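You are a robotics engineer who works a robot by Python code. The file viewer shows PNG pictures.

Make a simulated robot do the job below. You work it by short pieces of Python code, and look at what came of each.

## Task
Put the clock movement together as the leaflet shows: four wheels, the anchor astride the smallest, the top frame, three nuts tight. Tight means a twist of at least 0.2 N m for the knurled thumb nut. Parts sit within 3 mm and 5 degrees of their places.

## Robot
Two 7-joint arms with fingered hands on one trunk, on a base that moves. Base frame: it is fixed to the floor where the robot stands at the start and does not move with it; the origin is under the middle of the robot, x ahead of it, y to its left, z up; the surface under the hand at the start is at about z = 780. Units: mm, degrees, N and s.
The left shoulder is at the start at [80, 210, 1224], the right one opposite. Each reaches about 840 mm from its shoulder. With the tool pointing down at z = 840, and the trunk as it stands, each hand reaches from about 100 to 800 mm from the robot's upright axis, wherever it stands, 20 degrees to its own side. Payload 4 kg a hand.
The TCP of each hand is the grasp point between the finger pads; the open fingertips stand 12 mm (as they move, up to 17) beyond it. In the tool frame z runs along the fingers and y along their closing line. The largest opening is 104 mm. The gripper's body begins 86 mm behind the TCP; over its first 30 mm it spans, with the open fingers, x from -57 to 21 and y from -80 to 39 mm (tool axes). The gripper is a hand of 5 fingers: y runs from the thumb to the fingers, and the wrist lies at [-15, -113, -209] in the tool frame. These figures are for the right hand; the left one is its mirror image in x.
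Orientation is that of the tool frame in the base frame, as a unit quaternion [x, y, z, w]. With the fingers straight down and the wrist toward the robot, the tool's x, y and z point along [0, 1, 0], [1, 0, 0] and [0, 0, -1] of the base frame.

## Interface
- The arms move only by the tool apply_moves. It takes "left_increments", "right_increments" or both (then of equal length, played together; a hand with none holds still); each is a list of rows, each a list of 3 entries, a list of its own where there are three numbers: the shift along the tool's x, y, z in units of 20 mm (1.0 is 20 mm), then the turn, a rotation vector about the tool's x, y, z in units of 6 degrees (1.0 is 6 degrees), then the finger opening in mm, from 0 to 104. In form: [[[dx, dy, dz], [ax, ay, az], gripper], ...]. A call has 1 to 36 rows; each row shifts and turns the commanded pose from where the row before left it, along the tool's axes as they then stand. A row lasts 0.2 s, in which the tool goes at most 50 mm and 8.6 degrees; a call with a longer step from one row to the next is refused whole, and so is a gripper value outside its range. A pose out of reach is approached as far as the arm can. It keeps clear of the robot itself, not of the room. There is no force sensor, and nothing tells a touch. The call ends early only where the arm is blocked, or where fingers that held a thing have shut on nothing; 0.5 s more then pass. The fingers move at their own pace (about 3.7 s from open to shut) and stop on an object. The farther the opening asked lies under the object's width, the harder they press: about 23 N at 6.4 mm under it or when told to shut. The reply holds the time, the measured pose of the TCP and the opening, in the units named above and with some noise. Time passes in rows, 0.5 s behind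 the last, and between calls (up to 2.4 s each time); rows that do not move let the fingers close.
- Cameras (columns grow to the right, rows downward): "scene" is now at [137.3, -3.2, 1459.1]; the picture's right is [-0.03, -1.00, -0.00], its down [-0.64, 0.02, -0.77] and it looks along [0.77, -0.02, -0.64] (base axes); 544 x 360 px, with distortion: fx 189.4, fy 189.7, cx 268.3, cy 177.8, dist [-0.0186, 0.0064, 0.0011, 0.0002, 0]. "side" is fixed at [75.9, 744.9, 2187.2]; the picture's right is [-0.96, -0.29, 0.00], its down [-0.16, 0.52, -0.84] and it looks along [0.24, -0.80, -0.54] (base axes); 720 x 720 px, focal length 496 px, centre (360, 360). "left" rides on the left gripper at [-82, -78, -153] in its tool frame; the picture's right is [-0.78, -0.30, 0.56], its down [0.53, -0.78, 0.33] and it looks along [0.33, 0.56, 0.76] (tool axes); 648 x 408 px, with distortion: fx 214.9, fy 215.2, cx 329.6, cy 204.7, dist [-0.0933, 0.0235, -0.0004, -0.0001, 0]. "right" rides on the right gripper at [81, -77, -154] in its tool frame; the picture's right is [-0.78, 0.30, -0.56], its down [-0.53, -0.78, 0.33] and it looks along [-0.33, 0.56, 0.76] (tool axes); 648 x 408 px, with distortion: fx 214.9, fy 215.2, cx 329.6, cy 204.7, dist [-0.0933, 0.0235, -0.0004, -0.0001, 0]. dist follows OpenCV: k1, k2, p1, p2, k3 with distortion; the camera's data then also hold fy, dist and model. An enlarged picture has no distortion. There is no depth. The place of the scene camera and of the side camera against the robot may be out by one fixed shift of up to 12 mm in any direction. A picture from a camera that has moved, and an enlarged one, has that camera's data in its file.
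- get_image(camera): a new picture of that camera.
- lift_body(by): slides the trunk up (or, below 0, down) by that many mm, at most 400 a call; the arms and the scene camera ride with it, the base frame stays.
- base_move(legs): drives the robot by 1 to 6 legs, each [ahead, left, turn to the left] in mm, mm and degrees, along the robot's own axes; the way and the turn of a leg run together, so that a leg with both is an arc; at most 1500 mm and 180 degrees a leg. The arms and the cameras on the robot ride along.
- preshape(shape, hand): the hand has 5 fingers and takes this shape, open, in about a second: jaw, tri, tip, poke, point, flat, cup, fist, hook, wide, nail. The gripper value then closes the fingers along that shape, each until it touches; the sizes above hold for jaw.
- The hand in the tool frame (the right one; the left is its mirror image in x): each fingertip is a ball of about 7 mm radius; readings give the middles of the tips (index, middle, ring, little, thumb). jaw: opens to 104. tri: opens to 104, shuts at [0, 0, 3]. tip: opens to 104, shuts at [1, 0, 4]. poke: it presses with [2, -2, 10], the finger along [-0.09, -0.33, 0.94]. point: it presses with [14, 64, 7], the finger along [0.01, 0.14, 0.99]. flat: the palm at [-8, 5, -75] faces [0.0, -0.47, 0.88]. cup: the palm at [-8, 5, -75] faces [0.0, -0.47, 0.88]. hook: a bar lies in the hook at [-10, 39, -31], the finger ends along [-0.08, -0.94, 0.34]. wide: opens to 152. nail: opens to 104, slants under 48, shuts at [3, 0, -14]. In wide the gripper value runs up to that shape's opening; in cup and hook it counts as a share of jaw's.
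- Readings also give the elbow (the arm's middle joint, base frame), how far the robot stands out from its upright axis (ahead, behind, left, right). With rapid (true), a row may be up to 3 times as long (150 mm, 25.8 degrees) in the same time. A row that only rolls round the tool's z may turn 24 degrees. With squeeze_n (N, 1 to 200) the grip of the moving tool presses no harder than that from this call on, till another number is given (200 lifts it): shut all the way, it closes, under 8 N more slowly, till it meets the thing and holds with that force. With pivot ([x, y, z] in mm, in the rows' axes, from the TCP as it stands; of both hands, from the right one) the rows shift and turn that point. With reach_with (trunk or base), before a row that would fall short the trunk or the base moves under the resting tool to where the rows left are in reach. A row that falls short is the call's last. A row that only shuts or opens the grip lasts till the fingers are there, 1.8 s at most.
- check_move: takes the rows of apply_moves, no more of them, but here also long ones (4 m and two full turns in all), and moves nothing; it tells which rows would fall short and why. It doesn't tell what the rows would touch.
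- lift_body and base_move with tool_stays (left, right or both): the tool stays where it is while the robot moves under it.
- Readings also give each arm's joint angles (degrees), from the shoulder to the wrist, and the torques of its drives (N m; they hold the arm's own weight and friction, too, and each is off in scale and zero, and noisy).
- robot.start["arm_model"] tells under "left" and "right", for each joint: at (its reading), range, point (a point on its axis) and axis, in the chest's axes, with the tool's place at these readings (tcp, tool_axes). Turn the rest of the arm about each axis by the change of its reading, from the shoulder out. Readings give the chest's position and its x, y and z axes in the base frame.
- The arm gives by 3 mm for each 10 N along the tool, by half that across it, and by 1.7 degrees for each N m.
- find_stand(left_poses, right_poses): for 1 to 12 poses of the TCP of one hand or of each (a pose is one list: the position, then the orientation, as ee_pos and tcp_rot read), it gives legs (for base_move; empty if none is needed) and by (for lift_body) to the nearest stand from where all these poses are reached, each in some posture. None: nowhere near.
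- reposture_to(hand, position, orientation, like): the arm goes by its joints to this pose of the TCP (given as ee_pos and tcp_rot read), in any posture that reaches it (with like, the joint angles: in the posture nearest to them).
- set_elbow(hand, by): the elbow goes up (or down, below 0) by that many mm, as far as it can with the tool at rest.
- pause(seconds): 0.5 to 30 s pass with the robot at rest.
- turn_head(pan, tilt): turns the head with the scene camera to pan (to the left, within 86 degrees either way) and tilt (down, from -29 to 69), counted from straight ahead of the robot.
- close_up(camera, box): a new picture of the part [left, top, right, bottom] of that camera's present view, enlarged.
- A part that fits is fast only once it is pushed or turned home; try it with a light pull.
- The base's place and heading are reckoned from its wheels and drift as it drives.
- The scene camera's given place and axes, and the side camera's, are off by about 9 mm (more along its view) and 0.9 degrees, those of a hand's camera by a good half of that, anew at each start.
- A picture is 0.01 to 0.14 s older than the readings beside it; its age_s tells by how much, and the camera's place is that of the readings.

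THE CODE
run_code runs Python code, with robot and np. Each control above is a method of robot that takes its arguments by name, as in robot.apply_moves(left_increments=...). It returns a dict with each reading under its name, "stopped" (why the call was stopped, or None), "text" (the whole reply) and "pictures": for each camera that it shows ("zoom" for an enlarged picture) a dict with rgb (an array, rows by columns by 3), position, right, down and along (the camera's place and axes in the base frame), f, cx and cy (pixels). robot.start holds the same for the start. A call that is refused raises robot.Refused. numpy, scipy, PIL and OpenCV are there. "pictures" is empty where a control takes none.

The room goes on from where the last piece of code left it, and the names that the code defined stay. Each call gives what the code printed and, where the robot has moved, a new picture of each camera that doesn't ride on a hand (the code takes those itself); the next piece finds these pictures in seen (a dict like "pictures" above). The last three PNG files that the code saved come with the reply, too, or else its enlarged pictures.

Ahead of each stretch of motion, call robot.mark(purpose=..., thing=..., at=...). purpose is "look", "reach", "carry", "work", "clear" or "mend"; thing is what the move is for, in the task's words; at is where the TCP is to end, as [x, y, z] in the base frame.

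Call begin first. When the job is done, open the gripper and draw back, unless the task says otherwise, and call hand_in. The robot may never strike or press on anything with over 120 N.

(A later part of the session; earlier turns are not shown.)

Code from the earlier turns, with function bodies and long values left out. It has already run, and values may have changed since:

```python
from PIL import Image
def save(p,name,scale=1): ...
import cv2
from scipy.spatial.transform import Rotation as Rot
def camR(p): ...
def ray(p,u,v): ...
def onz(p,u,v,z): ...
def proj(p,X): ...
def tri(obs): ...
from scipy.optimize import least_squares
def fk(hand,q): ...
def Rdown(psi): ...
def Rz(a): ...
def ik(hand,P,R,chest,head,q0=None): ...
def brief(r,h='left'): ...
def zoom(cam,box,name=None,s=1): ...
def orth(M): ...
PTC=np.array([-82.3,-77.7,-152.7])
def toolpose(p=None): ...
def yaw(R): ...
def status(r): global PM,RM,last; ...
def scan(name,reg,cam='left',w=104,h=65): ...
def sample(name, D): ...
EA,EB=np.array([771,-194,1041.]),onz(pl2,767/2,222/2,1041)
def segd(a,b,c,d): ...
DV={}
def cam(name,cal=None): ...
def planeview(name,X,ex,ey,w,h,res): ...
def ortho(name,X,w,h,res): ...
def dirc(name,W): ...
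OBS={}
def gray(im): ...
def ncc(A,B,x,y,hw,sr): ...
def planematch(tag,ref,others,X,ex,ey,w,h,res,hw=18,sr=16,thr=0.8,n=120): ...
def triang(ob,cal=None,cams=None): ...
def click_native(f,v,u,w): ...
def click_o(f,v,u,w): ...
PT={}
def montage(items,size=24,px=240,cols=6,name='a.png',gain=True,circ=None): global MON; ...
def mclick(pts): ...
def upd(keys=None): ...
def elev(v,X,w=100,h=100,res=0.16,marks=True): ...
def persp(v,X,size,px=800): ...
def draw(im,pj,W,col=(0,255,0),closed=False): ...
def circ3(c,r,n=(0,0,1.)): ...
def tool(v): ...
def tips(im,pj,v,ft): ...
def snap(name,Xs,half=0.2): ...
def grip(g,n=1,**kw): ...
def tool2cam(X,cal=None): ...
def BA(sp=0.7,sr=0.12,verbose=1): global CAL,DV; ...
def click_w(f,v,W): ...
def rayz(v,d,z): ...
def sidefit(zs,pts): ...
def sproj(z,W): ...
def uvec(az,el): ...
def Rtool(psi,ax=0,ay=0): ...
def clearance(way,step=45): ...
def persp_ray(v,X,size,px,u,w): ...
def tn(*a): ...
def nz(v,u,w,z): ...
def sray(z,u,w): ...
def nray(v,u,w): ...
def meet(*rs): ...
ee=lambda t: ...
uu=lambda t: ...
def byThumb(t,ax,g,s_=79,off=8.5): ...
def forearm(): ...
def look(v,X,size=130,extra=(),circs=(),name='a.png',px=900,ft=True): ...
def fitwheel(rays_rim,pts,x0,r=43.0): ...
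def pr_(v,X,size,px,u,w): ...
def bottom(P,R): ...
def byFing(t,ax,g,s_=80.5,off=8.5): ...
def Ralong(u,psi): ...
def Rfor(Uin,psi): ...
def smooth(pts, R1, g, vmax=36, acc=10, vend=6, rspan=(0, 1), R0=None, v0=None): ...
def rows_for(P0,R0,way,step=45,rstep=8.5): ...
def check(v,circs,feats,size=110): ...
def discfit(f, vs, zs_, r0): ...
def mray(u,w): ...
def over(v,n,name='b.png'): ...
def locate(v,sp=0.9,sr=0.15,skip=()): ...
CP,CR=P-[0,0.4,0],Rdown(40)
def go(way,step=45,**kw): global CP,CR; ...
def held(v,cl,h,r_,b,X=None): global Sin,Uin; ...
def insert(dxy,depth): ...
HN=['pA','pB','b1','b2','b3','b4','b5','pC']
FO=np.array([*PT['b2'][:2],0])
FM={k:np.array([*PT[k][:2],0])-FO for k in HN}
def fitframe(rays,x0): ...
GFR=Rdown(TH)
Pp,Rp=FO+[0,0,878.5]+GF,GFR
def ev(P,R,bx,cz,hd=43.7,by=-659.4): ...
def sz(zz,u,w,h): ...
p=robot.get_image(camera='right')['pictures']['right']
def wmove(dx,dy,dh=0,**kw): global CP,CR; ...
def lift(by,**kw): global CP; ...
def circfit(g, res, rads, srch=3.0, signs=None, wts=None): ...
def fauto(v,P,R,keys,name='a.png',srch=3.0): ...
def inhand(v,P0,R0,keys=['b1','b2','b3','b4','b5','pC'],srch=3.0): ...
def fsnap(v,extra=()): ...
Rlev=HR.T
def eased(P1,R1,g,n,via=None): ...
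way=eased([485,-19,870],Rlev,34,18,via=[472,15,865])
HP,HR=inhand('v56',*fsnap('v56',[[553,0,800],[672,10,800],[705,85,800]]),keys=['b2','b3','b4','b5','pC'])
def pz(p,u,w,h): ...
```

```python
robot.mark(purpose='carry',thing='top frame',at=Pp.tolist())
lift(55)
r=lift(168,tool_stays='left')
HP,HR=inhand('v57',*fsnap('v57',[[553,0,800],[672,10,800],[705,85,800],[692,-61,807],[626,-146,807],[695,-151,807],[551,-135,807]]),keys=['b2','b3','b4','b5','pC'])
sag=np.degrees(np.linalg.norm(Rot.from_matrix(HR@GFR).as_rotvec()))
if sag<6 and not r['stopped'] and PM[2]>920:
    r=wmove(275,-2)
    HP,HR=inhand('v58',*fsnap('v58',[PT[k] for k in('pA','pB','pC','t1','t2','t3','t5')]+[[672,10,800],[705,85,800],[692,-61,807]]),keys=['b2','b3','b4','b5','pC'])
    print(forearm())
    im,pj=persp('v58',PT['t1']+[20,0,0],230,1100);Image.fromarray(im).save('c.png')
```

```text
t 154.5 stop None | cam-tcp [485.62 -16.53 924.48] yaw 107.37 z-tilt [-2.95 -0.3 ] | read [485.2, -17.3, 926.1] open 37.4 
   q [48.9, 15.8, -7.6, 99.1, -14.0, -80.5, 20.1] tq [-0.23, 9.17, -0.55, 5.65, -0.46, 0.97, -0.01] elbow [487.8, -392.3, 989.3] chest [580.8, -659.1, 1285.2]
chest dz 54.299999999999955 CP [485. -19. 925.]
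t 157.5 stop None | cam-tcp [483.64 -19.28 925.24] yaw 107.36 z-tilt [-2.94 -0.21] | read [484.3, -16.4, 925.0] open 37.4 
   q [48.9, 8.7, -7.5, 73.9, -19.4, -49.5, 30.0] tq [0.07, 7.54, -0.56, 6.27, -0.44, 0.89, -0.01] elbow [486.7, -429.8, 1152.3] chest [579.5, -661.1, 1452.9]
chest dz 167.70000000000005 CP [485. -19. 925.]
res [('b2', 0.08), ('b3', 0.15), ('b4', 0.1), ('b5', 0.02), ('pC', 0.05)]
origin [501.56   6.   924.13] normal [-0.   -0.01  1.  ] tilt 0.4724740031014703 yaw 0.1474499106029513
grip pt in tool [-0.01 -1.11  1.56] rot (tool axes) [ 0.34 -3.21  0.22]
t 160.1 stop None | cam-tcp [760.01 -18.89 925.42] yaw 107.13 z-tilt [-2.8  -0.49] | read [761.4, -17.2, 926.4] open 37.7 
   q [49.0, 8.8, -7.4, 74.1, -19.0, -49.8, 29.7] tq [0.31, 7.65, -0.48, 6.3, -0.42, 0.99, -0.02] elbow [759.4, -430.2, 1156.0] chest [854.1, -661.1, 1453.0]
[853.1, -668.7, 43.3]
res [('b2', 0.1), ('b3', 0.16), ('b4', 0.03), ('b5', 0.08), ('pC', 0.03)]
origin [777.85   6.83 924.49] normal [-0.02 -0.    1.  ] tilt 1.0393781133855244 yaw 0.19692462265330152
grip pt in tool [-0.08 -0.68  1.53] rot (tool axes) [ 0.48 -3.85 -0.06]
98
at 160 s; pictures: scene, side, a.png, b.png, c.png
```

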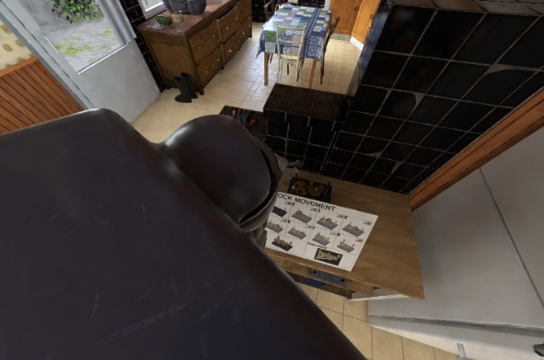

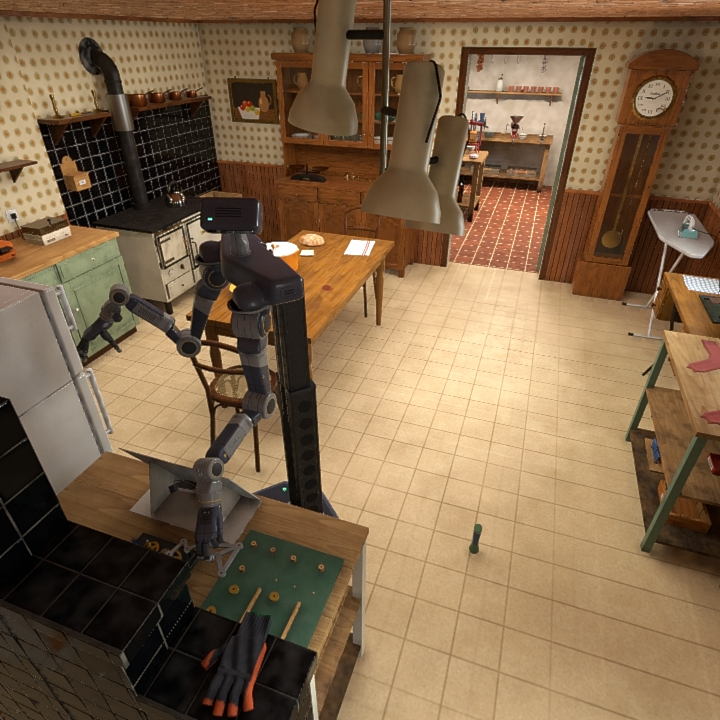

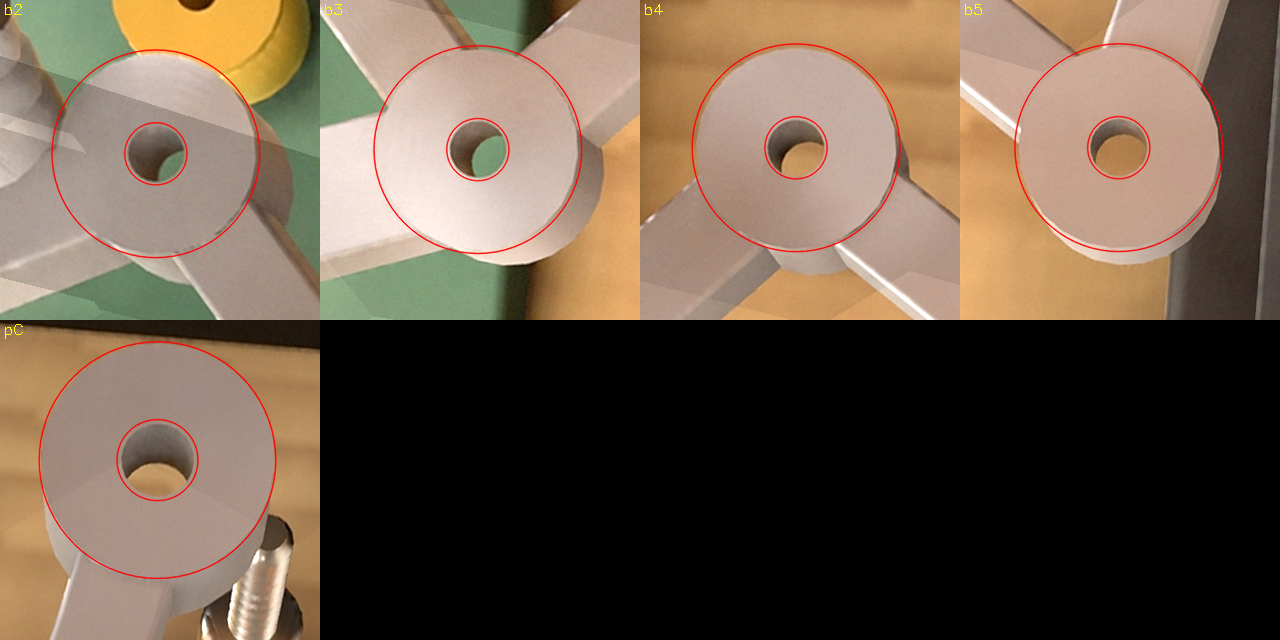

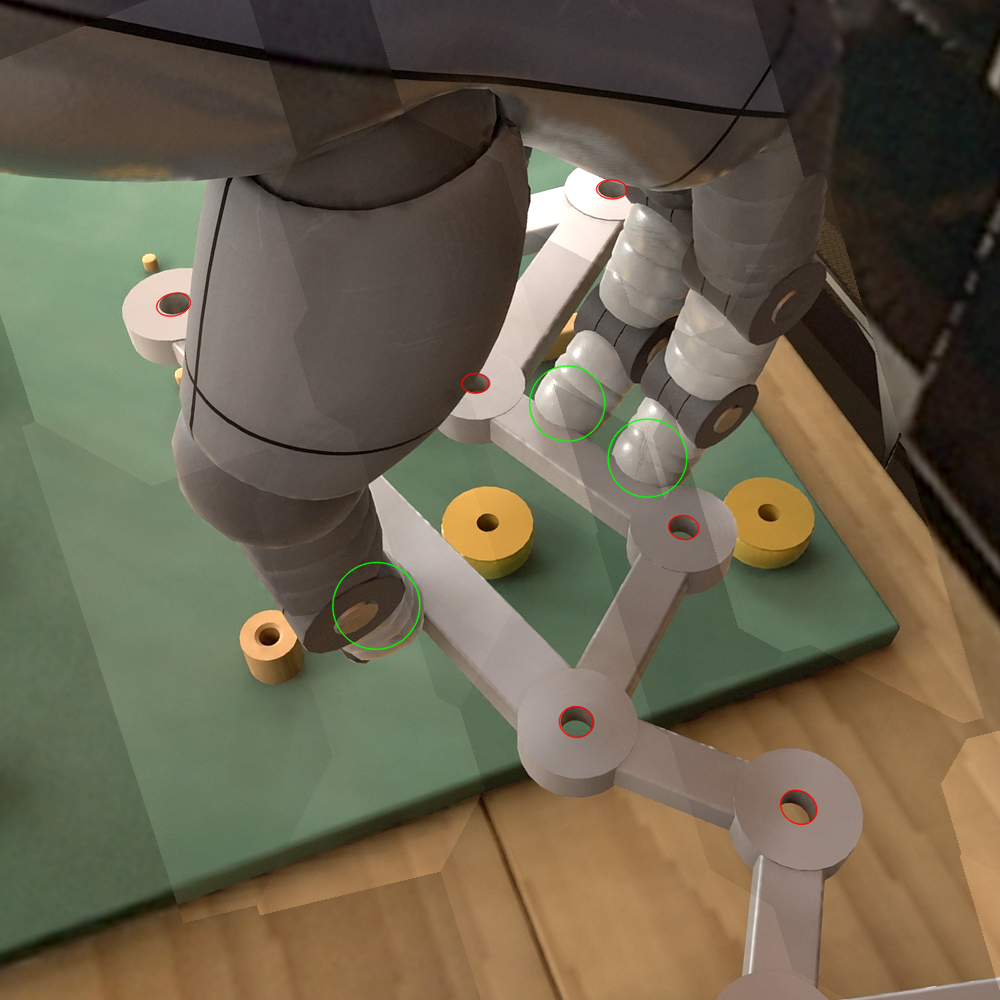

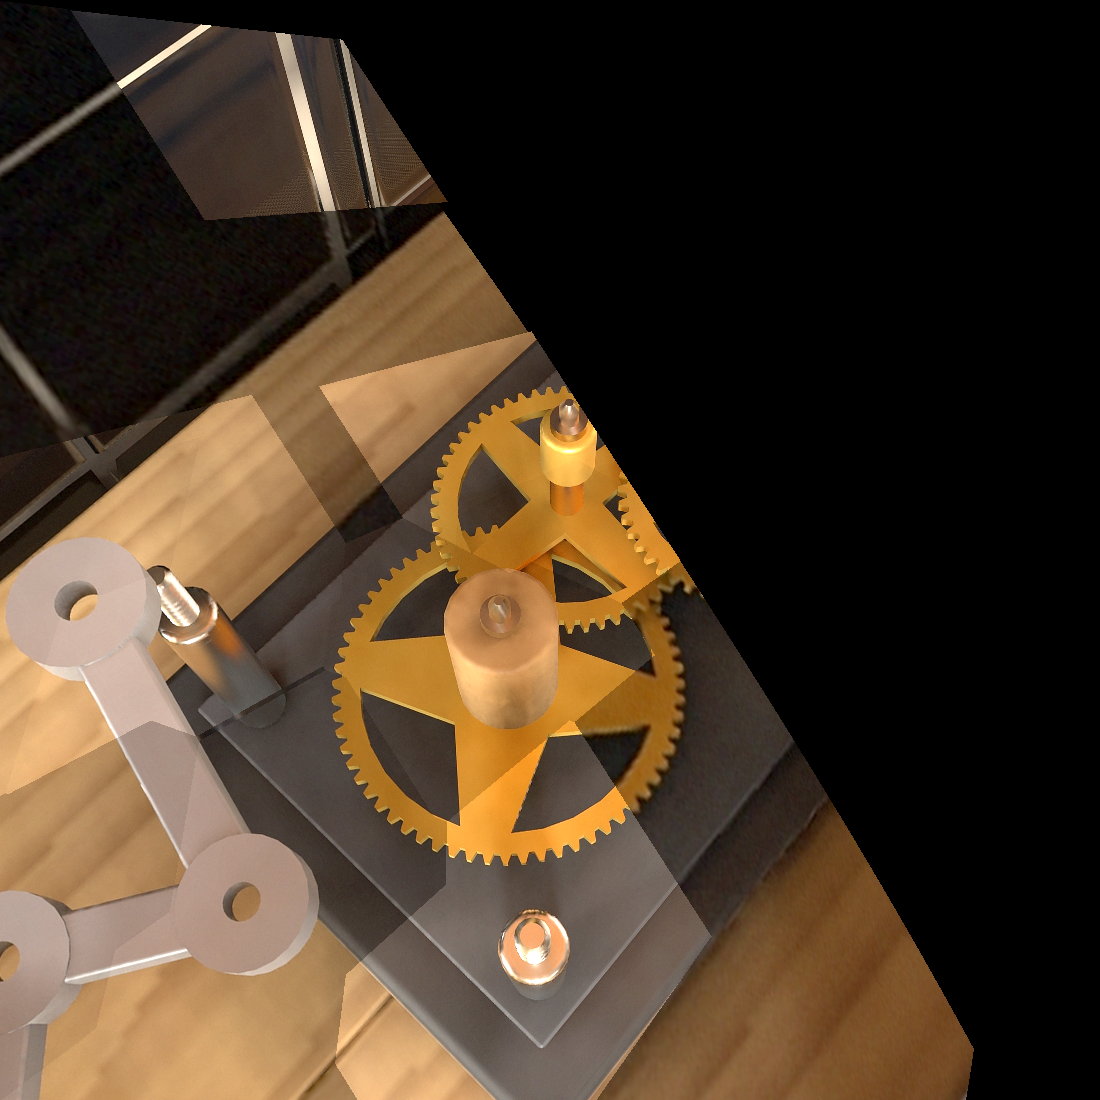

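```python
def tool_for(zt):  # tool pose for the frame level with its top face at zt
    R=HR.T;return FO+[0,0,zt]-R@HP,R
P1,R1=tool_for(912)
way=smooth([CP,[860,-19,924],P1],R1,34,vmax=24,acc=4,vend=2);print(clearance(way));go(way);print(forearm())
LM=['pA','pB','pC','t1','t2','t3','t4','t5']
P_,R_=fsnap('v59',[PT[k] for k in LM])
HP,HR=inhand('v59',P_,R_,keys=['b2','b3','b4','b5','pC'])
montage([(f,'v59') for f in LM],px=320,cols=4,circ=[2,4],name='c.png')
```

```text
13 rows; min forearm 93 min cam 131 max ik err 0 min elbow angle 56
[(96, 131, 0, 74), (96, 132, 0, 74), (96, 134, 0, 73), (96, 136, 0, 73), (96, 138, 0, 71), (97, 141, 0, 70), (97, 143, 0, 67), (96, 145, 0, 65), (95, 146, 0, 62), (94, 146, 0, 60), (94, 147, 0, 58), (93, 147, 0, 56), (93, 148, 0, 56)]
t 163.2 stop None | cam-tcp [944.48 -13.88 914.12] yaw 106.72 z-tilt [-3.92 -0.88] | read [943.2, -10.7, 913.6] open 37.8 
   q [24.5, 22.8, -16.6, 55.6, -29.7, -61.0, 65.0] tq [-0.03, 10.63, -0.61, 5.84, -1.0, 0.48, -0.04] elbow [795.7, -363.2, 1166.5] chest [853.8, -660.4, 1453.0]
   cmd [945.46 -18.48 913.33] err [-0.98  4.6   0.78]
97
res [('b2', 0.07), ('b3', 0.15), ('b4', 0.06), ('b5', 0.07), ('pC', 0.03)]
origin [962.6   11.76 912.83] normal [-0.  0.  1.] tilt 0.2649463524278484 yaw -0.1148551208579154
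grip pt in tool [-0.24 -0.7   1.53] rot (tool axes) [ 0.4  -4.25 -0.15]
at 163 s; pictures: scene, side, a.png, b.png, c.png
```

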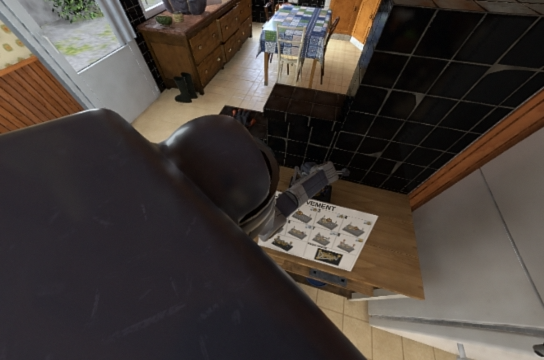

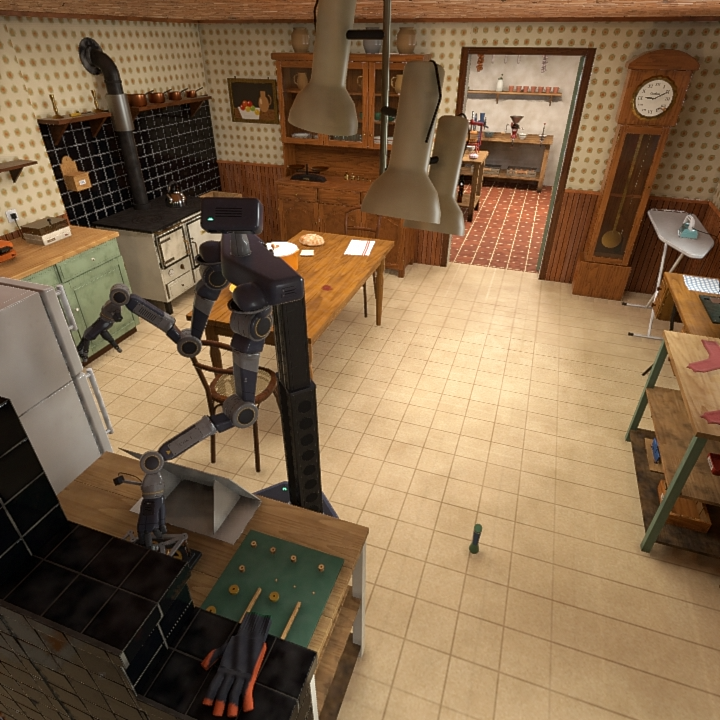

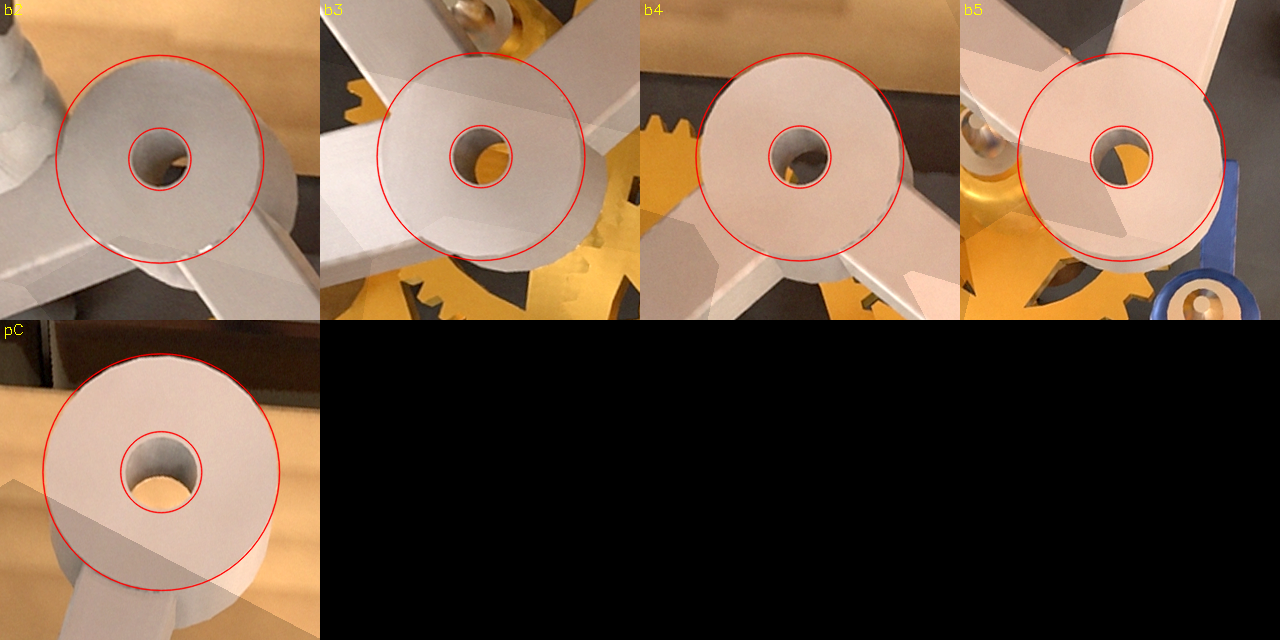

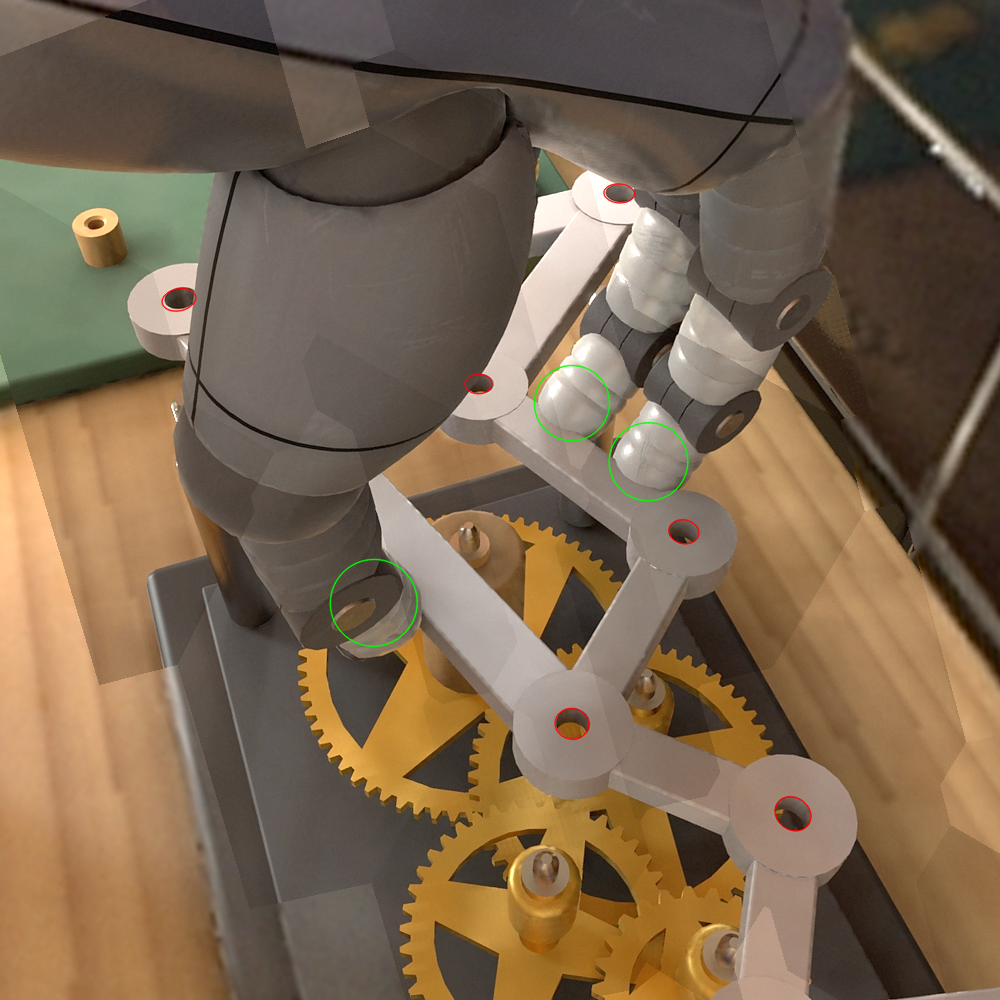

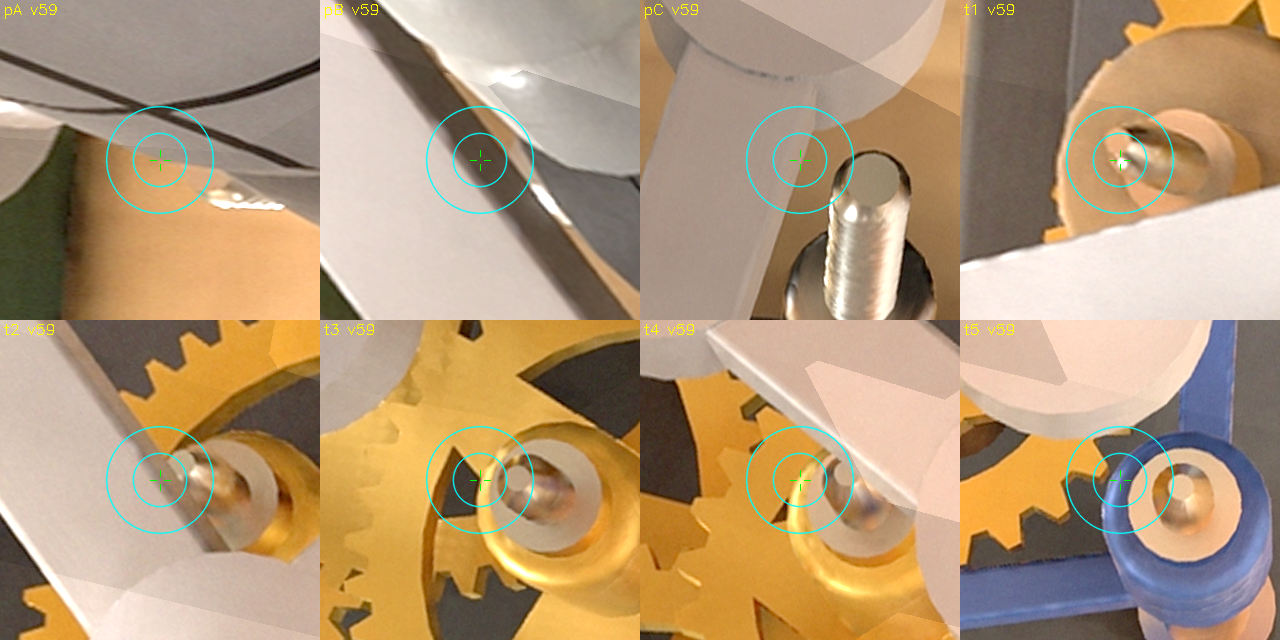

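```python
mclick([(872,179),(1183,163),(226,496),(548,494),(865,504),(1183,501)])
for i,uv in enumerate([(1117,143),(183,461),(519,483),(845,480),(1182,488)],1):
    PT[f'k{i}']=PT[f't{i}']+[0,0,6.7];OBS.setdefault(f'k{i}',{})['v59']=mray(*uv)
Pt,Rt=locate('v59',sp=10,sr=0.25)
def ferr(Pt,Rt):
    P,R=Pt+Rt@HP,Rt@HR;print('frame rot',np.degrees(Rot.from_matrix(R).as_rotvec()))
    for k in HN: print('  ',k,P+R@FM[k]-FO-FM[k])
ferr(Pt,Rt)
montage([(f,'v59') for f in ['pC','t1','t2','t3','t4','t5','pA','pB']],size=16,px=320,cols=4,circ=[2,4],name='a.png')
montage([(f,'v59') for f in ['k1','k2','k3','k4','k5']],size=12,px=240,cols=5,circ=[1],name='b.png')
im,pj=persp('v59',PT['t3']+[0,10,0],240,1200);Image.fromarray(im).save('c.png')
```

```text
locate v59 [-0.35 -0.05  0.49] [-4.71  3.07 -0.13] {'pC': 2.8, 't1': 3.2, 't2': 1.6, 't3': 3.8, 't4': 2.6, 't5': 1.8, 'k1': 1.9, 'k2': 1.6, 'k3': 2.2, 'k4': 5.3, 'k5': 1.1}
frame rot [-0.38 -0.31  0.38]
   pA [ -5.57   5.35 912.09]
   pB [ -6.19   5.39 911.49]
   b1 [ -5.86   5.66 912.05]
   b2 [ -5.98   5.96 912.18]
   b3 [ -5.76   6.11 912.53]
   b4 [ -5.91   6.28 912.52]
   b5 [ -5.78   6.44 912.79]
   pC [ -6.1    6.55 912.54]
at 163 s; pictures: a.png, b.png, c.png
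```

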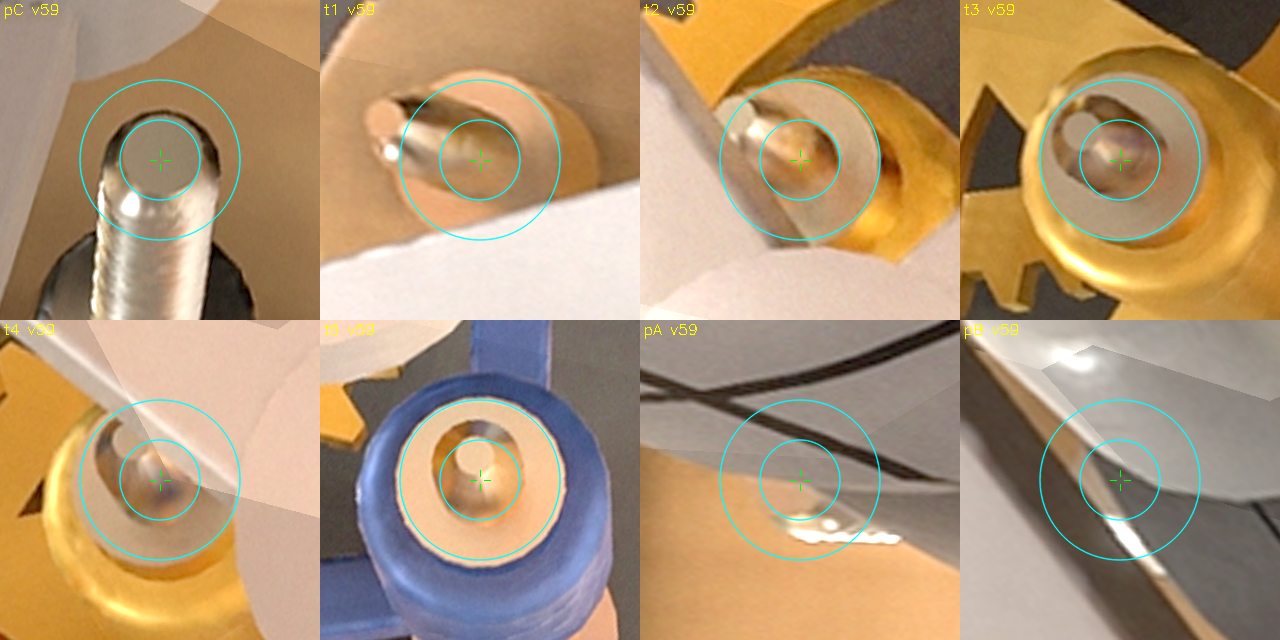

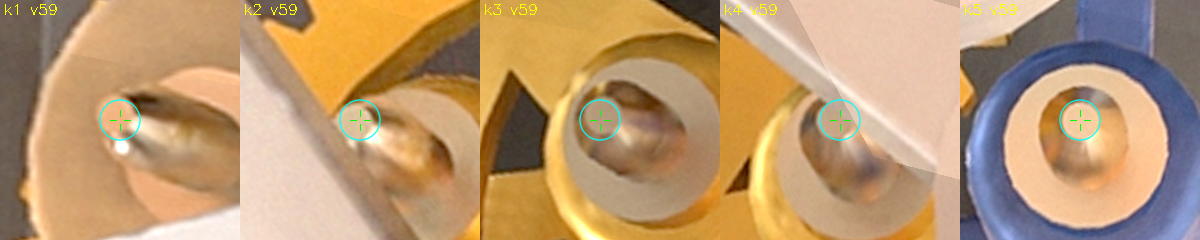

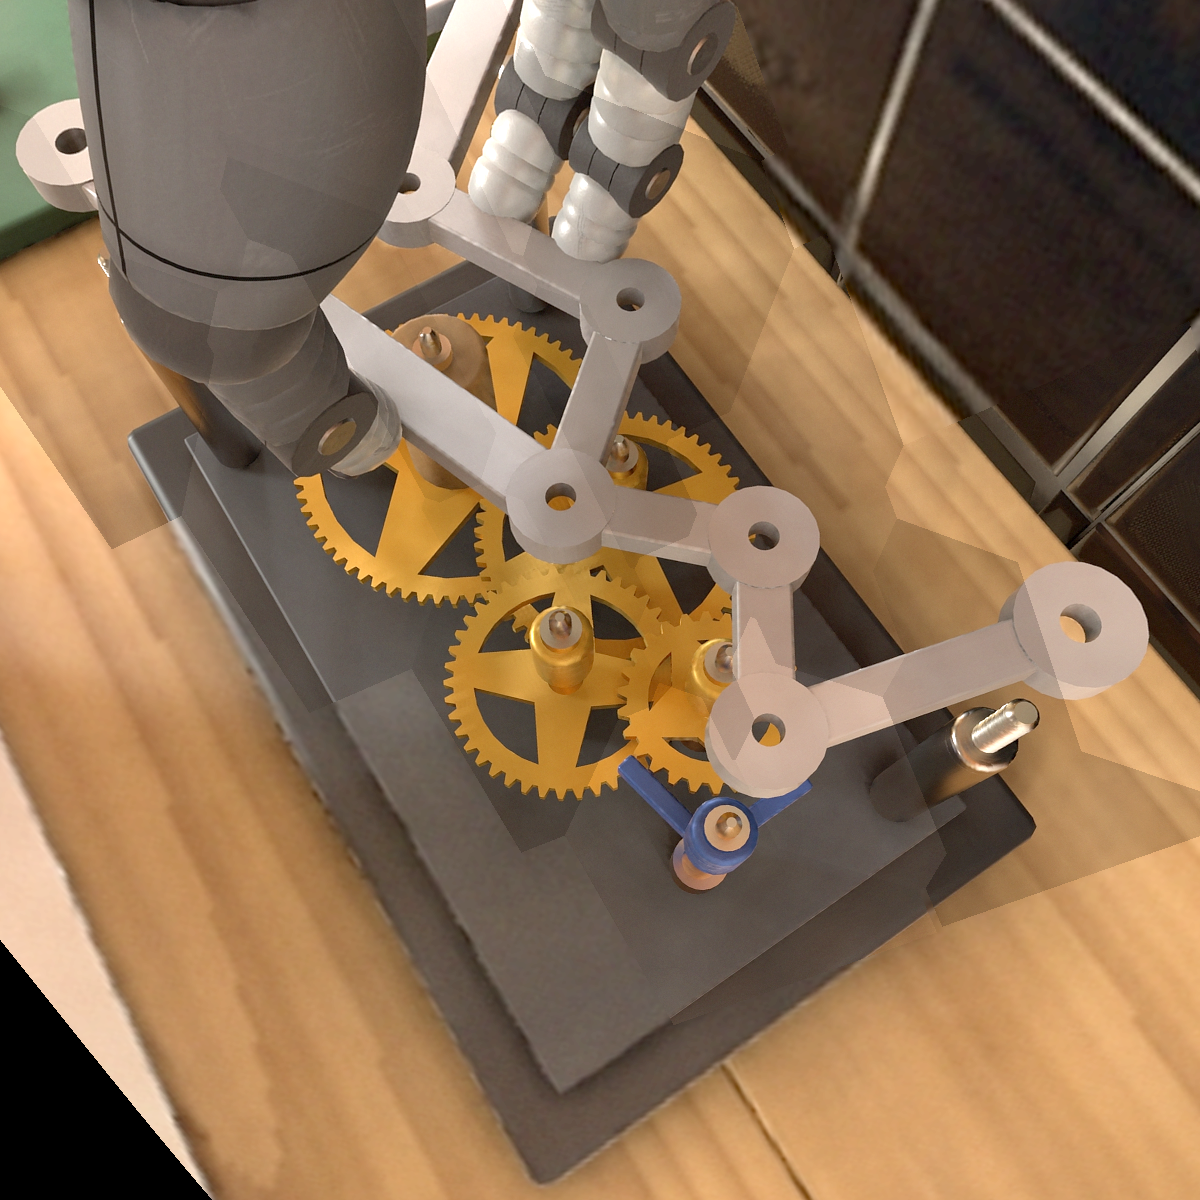

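```python
print([k for k in OBS if 'v50' in OBS[k]],'v50' in DV)
DV['v58']=DV['v59'].copy()
montage([(f,'v50') for f in LM]+[(f,'v58') for f in ['pA','pB','t1','t2']],size=16,px=320,cols=4,circ=[2,4],name='a.png')
```

```text
[] False
at 163 s; pictures: a.png
```

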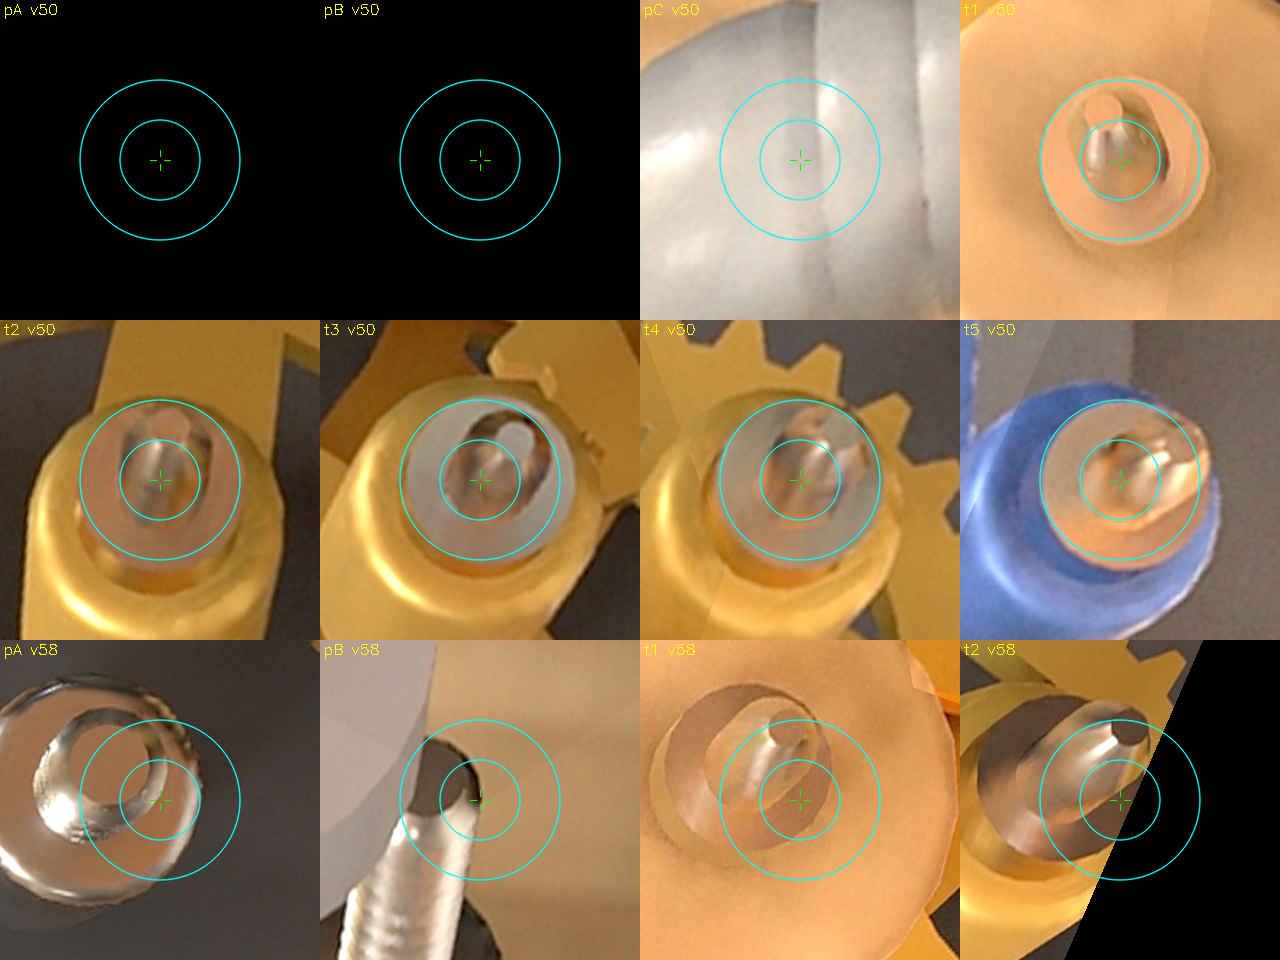

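```python
mclick([(1126,160),(164,484),(491,477),(802,482),(1128,486),(111,765),(428,776),(748,766),(1062,777)])
for i,uv in enumerate([(1103,109),(171,429),(516,438),(836,432),(1186,444)],1): OBS[f'k{i}']['v50']=mray(*uv)
OBS['k1']['v58']=mray(788,728);OBS['k2']['v58']=mray(1128,726)
del OBS['k4']['v59']
vs=['v50','v58','v59']
def mb(x):
    r=[]
    for i in range(5):
        l=np.r_[x[18+2*i:20+2*i],0];b=PT[f'b{i+1}'];PT[f't{i+1}']=b+[0,0,51.7+x[28]]+l;PT[f'k{i+1}']=b+[0,0,58.4+x[29]]+l*1.12
    for j,v in enumerate(vs):
        DV[v]=np.r_[x[6*j:6*j+3]/1000,x[6*j+3:6*j+6]];o,R=cam(v)
        for k in OBS:
            if v in OBS[k] and k in PT: r.append(np.cross(R@OBS[k][v],PT[k]-o)/0.12)
        r+= [x[6*j:6*j+3]/[3,3,3 if j==0 else 7],x[6*j+3:6*j+6]/([1,1,1] if j==0 else [8,8,1.2])]
    return np.concatenate(r+[x[18:28]/0.3,x[28:]/0.4])
s=least_squares(mb,np.zeros(30));mb(s.x);print('cost',s.cost,'lean',s.x[18:28].reshape(5,2),s.x[28:])
for v in vs: print(v,np.degrees(DV[v][:3]),DV[v][3:])
Pt,Rt=tool('v59');ferr(Pt,Rt)
HP,HR=inhand('v59',Pt+Rt@HP,Rt@HR,keys=HN,srch=0.5);ferr(Pt,Rt)
```

```text
cost 25.344946439611704 lean [[ 0.04  0.16]
 [-0.07 -0.26]
 [ 0.26  0.04]
 [-0.28 -0.29]
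 [-0.04 -0.22]] [-0.1   0.02]
v50 [ 0.03  0.11 -0.05] [ 0.11 -0.02 -0.27]
v58 [ 0.02 -0.02  0.42] [-2.21  0.11  0.24]
v59 [-0.11 -0.04  0.44] [-4.84  2.16 -0.68]
frame rot [-0.15 -0.3   0.32]
   pA [ -5.71   5.23 911.62]
   pB [ -6.24   5.27 911.4 ]
   b1 [ -5.96   5.49 911.74]
   b2 [ -6.06   5.74 911.94]
   b3 [ -5.87   5.87 912.15]
   b4 [ -6.     6.02 912.23]
   b5 [ -5.89   6.15 912.41]
   pC [ -6.17   6.24 912.37]
res [('pA', 0.11), ('pB', 0.07), ('b1', 0.13), ('b2', 0.18), ('b3', 0.07), ('b4', 0.07), ('b5', 0.09), ('pC', 0.12)]
origin [957.3   13.12 911.84] normal [-0.  0.  1.] tilt 0.33069666450816115 yaw 0.22742274583841346
grip pt in tool [-0.26 -0.47  1.57] rot (tool axes) [ 0.46 -4.15 -0.05]
frame rot [-0.24 -0.23  0.23]
   pA [ -5.83   5.57 911.73]
   pB [ -6.21   5.6  911.36]
   b1 [ -6.     5.76 911.73]
   b2 [ -6.07   5.94 911.84]
   b3 [ -5.94   6.03 912.07]
   b4 [ -6.03   6.13 912.08]
   b5 [ -5.95   6.23 912.26]
   pC [ -6.15   6.29 912.12]
at 163 s; pictures: a.png, b.png
```

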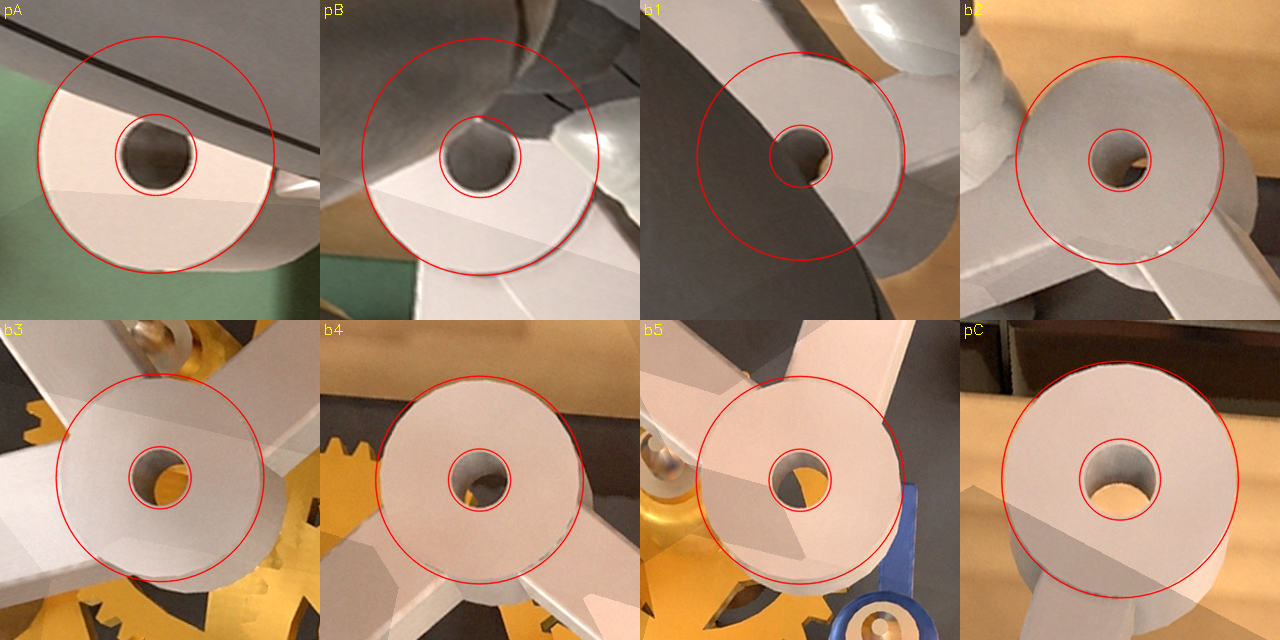

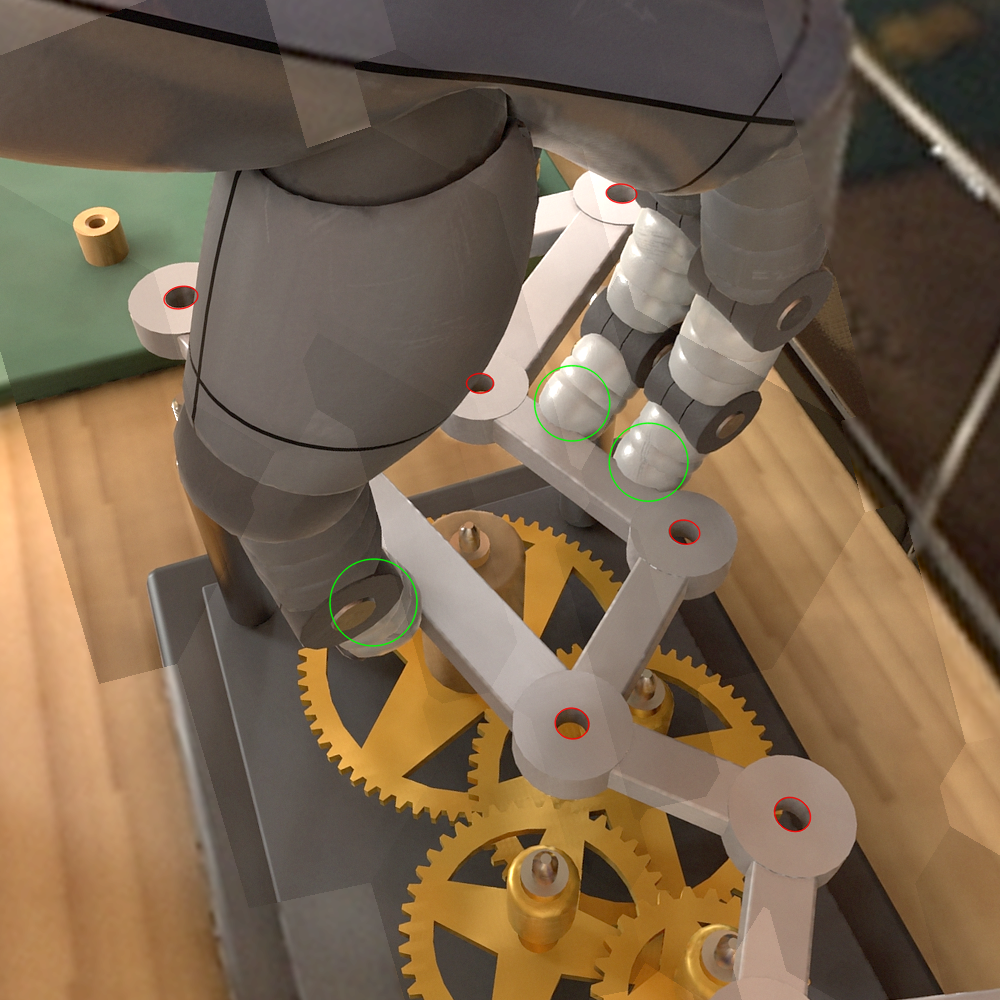

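```python
def fcorr(Pt,Rt,zt,gain=1):
    P1,R1=tool_for(zt);dR=R1@Rt.T;return CP+(P1-Pt),dR@CR
P1,R1=fcorr(Pt,Rt,901.5)
go(eased(P1,R1,34,5))
def fsnap2(v,prev):
    snap(v,[PM+RM@(HP+HR@FM[k]) for k in HN]+[PM,PM-RM[:,1]*35,PM+RM[:,1]*35]+[PT[k]+[4,-1,0] for k in LM]+[PT['b5']]);DV[v]=DV[prev].copy();Pt,Rt=tool(v);return Pt+Rt@HP,Rt@HR
HP,HR=inhand('v60',*fsnap2('v60','v59'),keys=HN,srch=1)
montage([(f,'v60') for f in LM],size=16,px=320,cols=4,circ=[2,4],name='c.png')
```

```text
t 164.5 stop None | cam-tcp [948.99 -19.32 904.46] yaw 106.67 z-tilt [-3.93 -0.85] | read [950.0, -19.2, 903.6] open 37.8 
   q [23.3, 22.6, -17.0, 53.9, -30.4, -60.2, 67.5] tq [-0.2, 10.27, -0.58, 5.85, -1.11, 0.42, 0.04] elbow [801.3, -362.2, 1170.9] chest [853.8, -660.5, 1453.0]
   cmd [951.44 -24.35 902.96] err [-2.45  5.03  1.51]
res [('pA', 0.15), ('pB', 0.1), ('b1', 0.08), ('b2', 0.2), ('b3', 0.08), ('b4', 0.02), ('b5', 0.11), ('pC', 0.08)]
origin [962.31   7.51 902.13] normal [-0.01  0.01  1.  ] tilt 0.8386752747100727 yaw -0.37767466696558294
grip pt in tool [-0.48 -0.52  1.62] rot (tool axes) [ 0.86 -4.5   0.51]
at 165 s; pictures: scene, side, a.png, b.png, c.png
```

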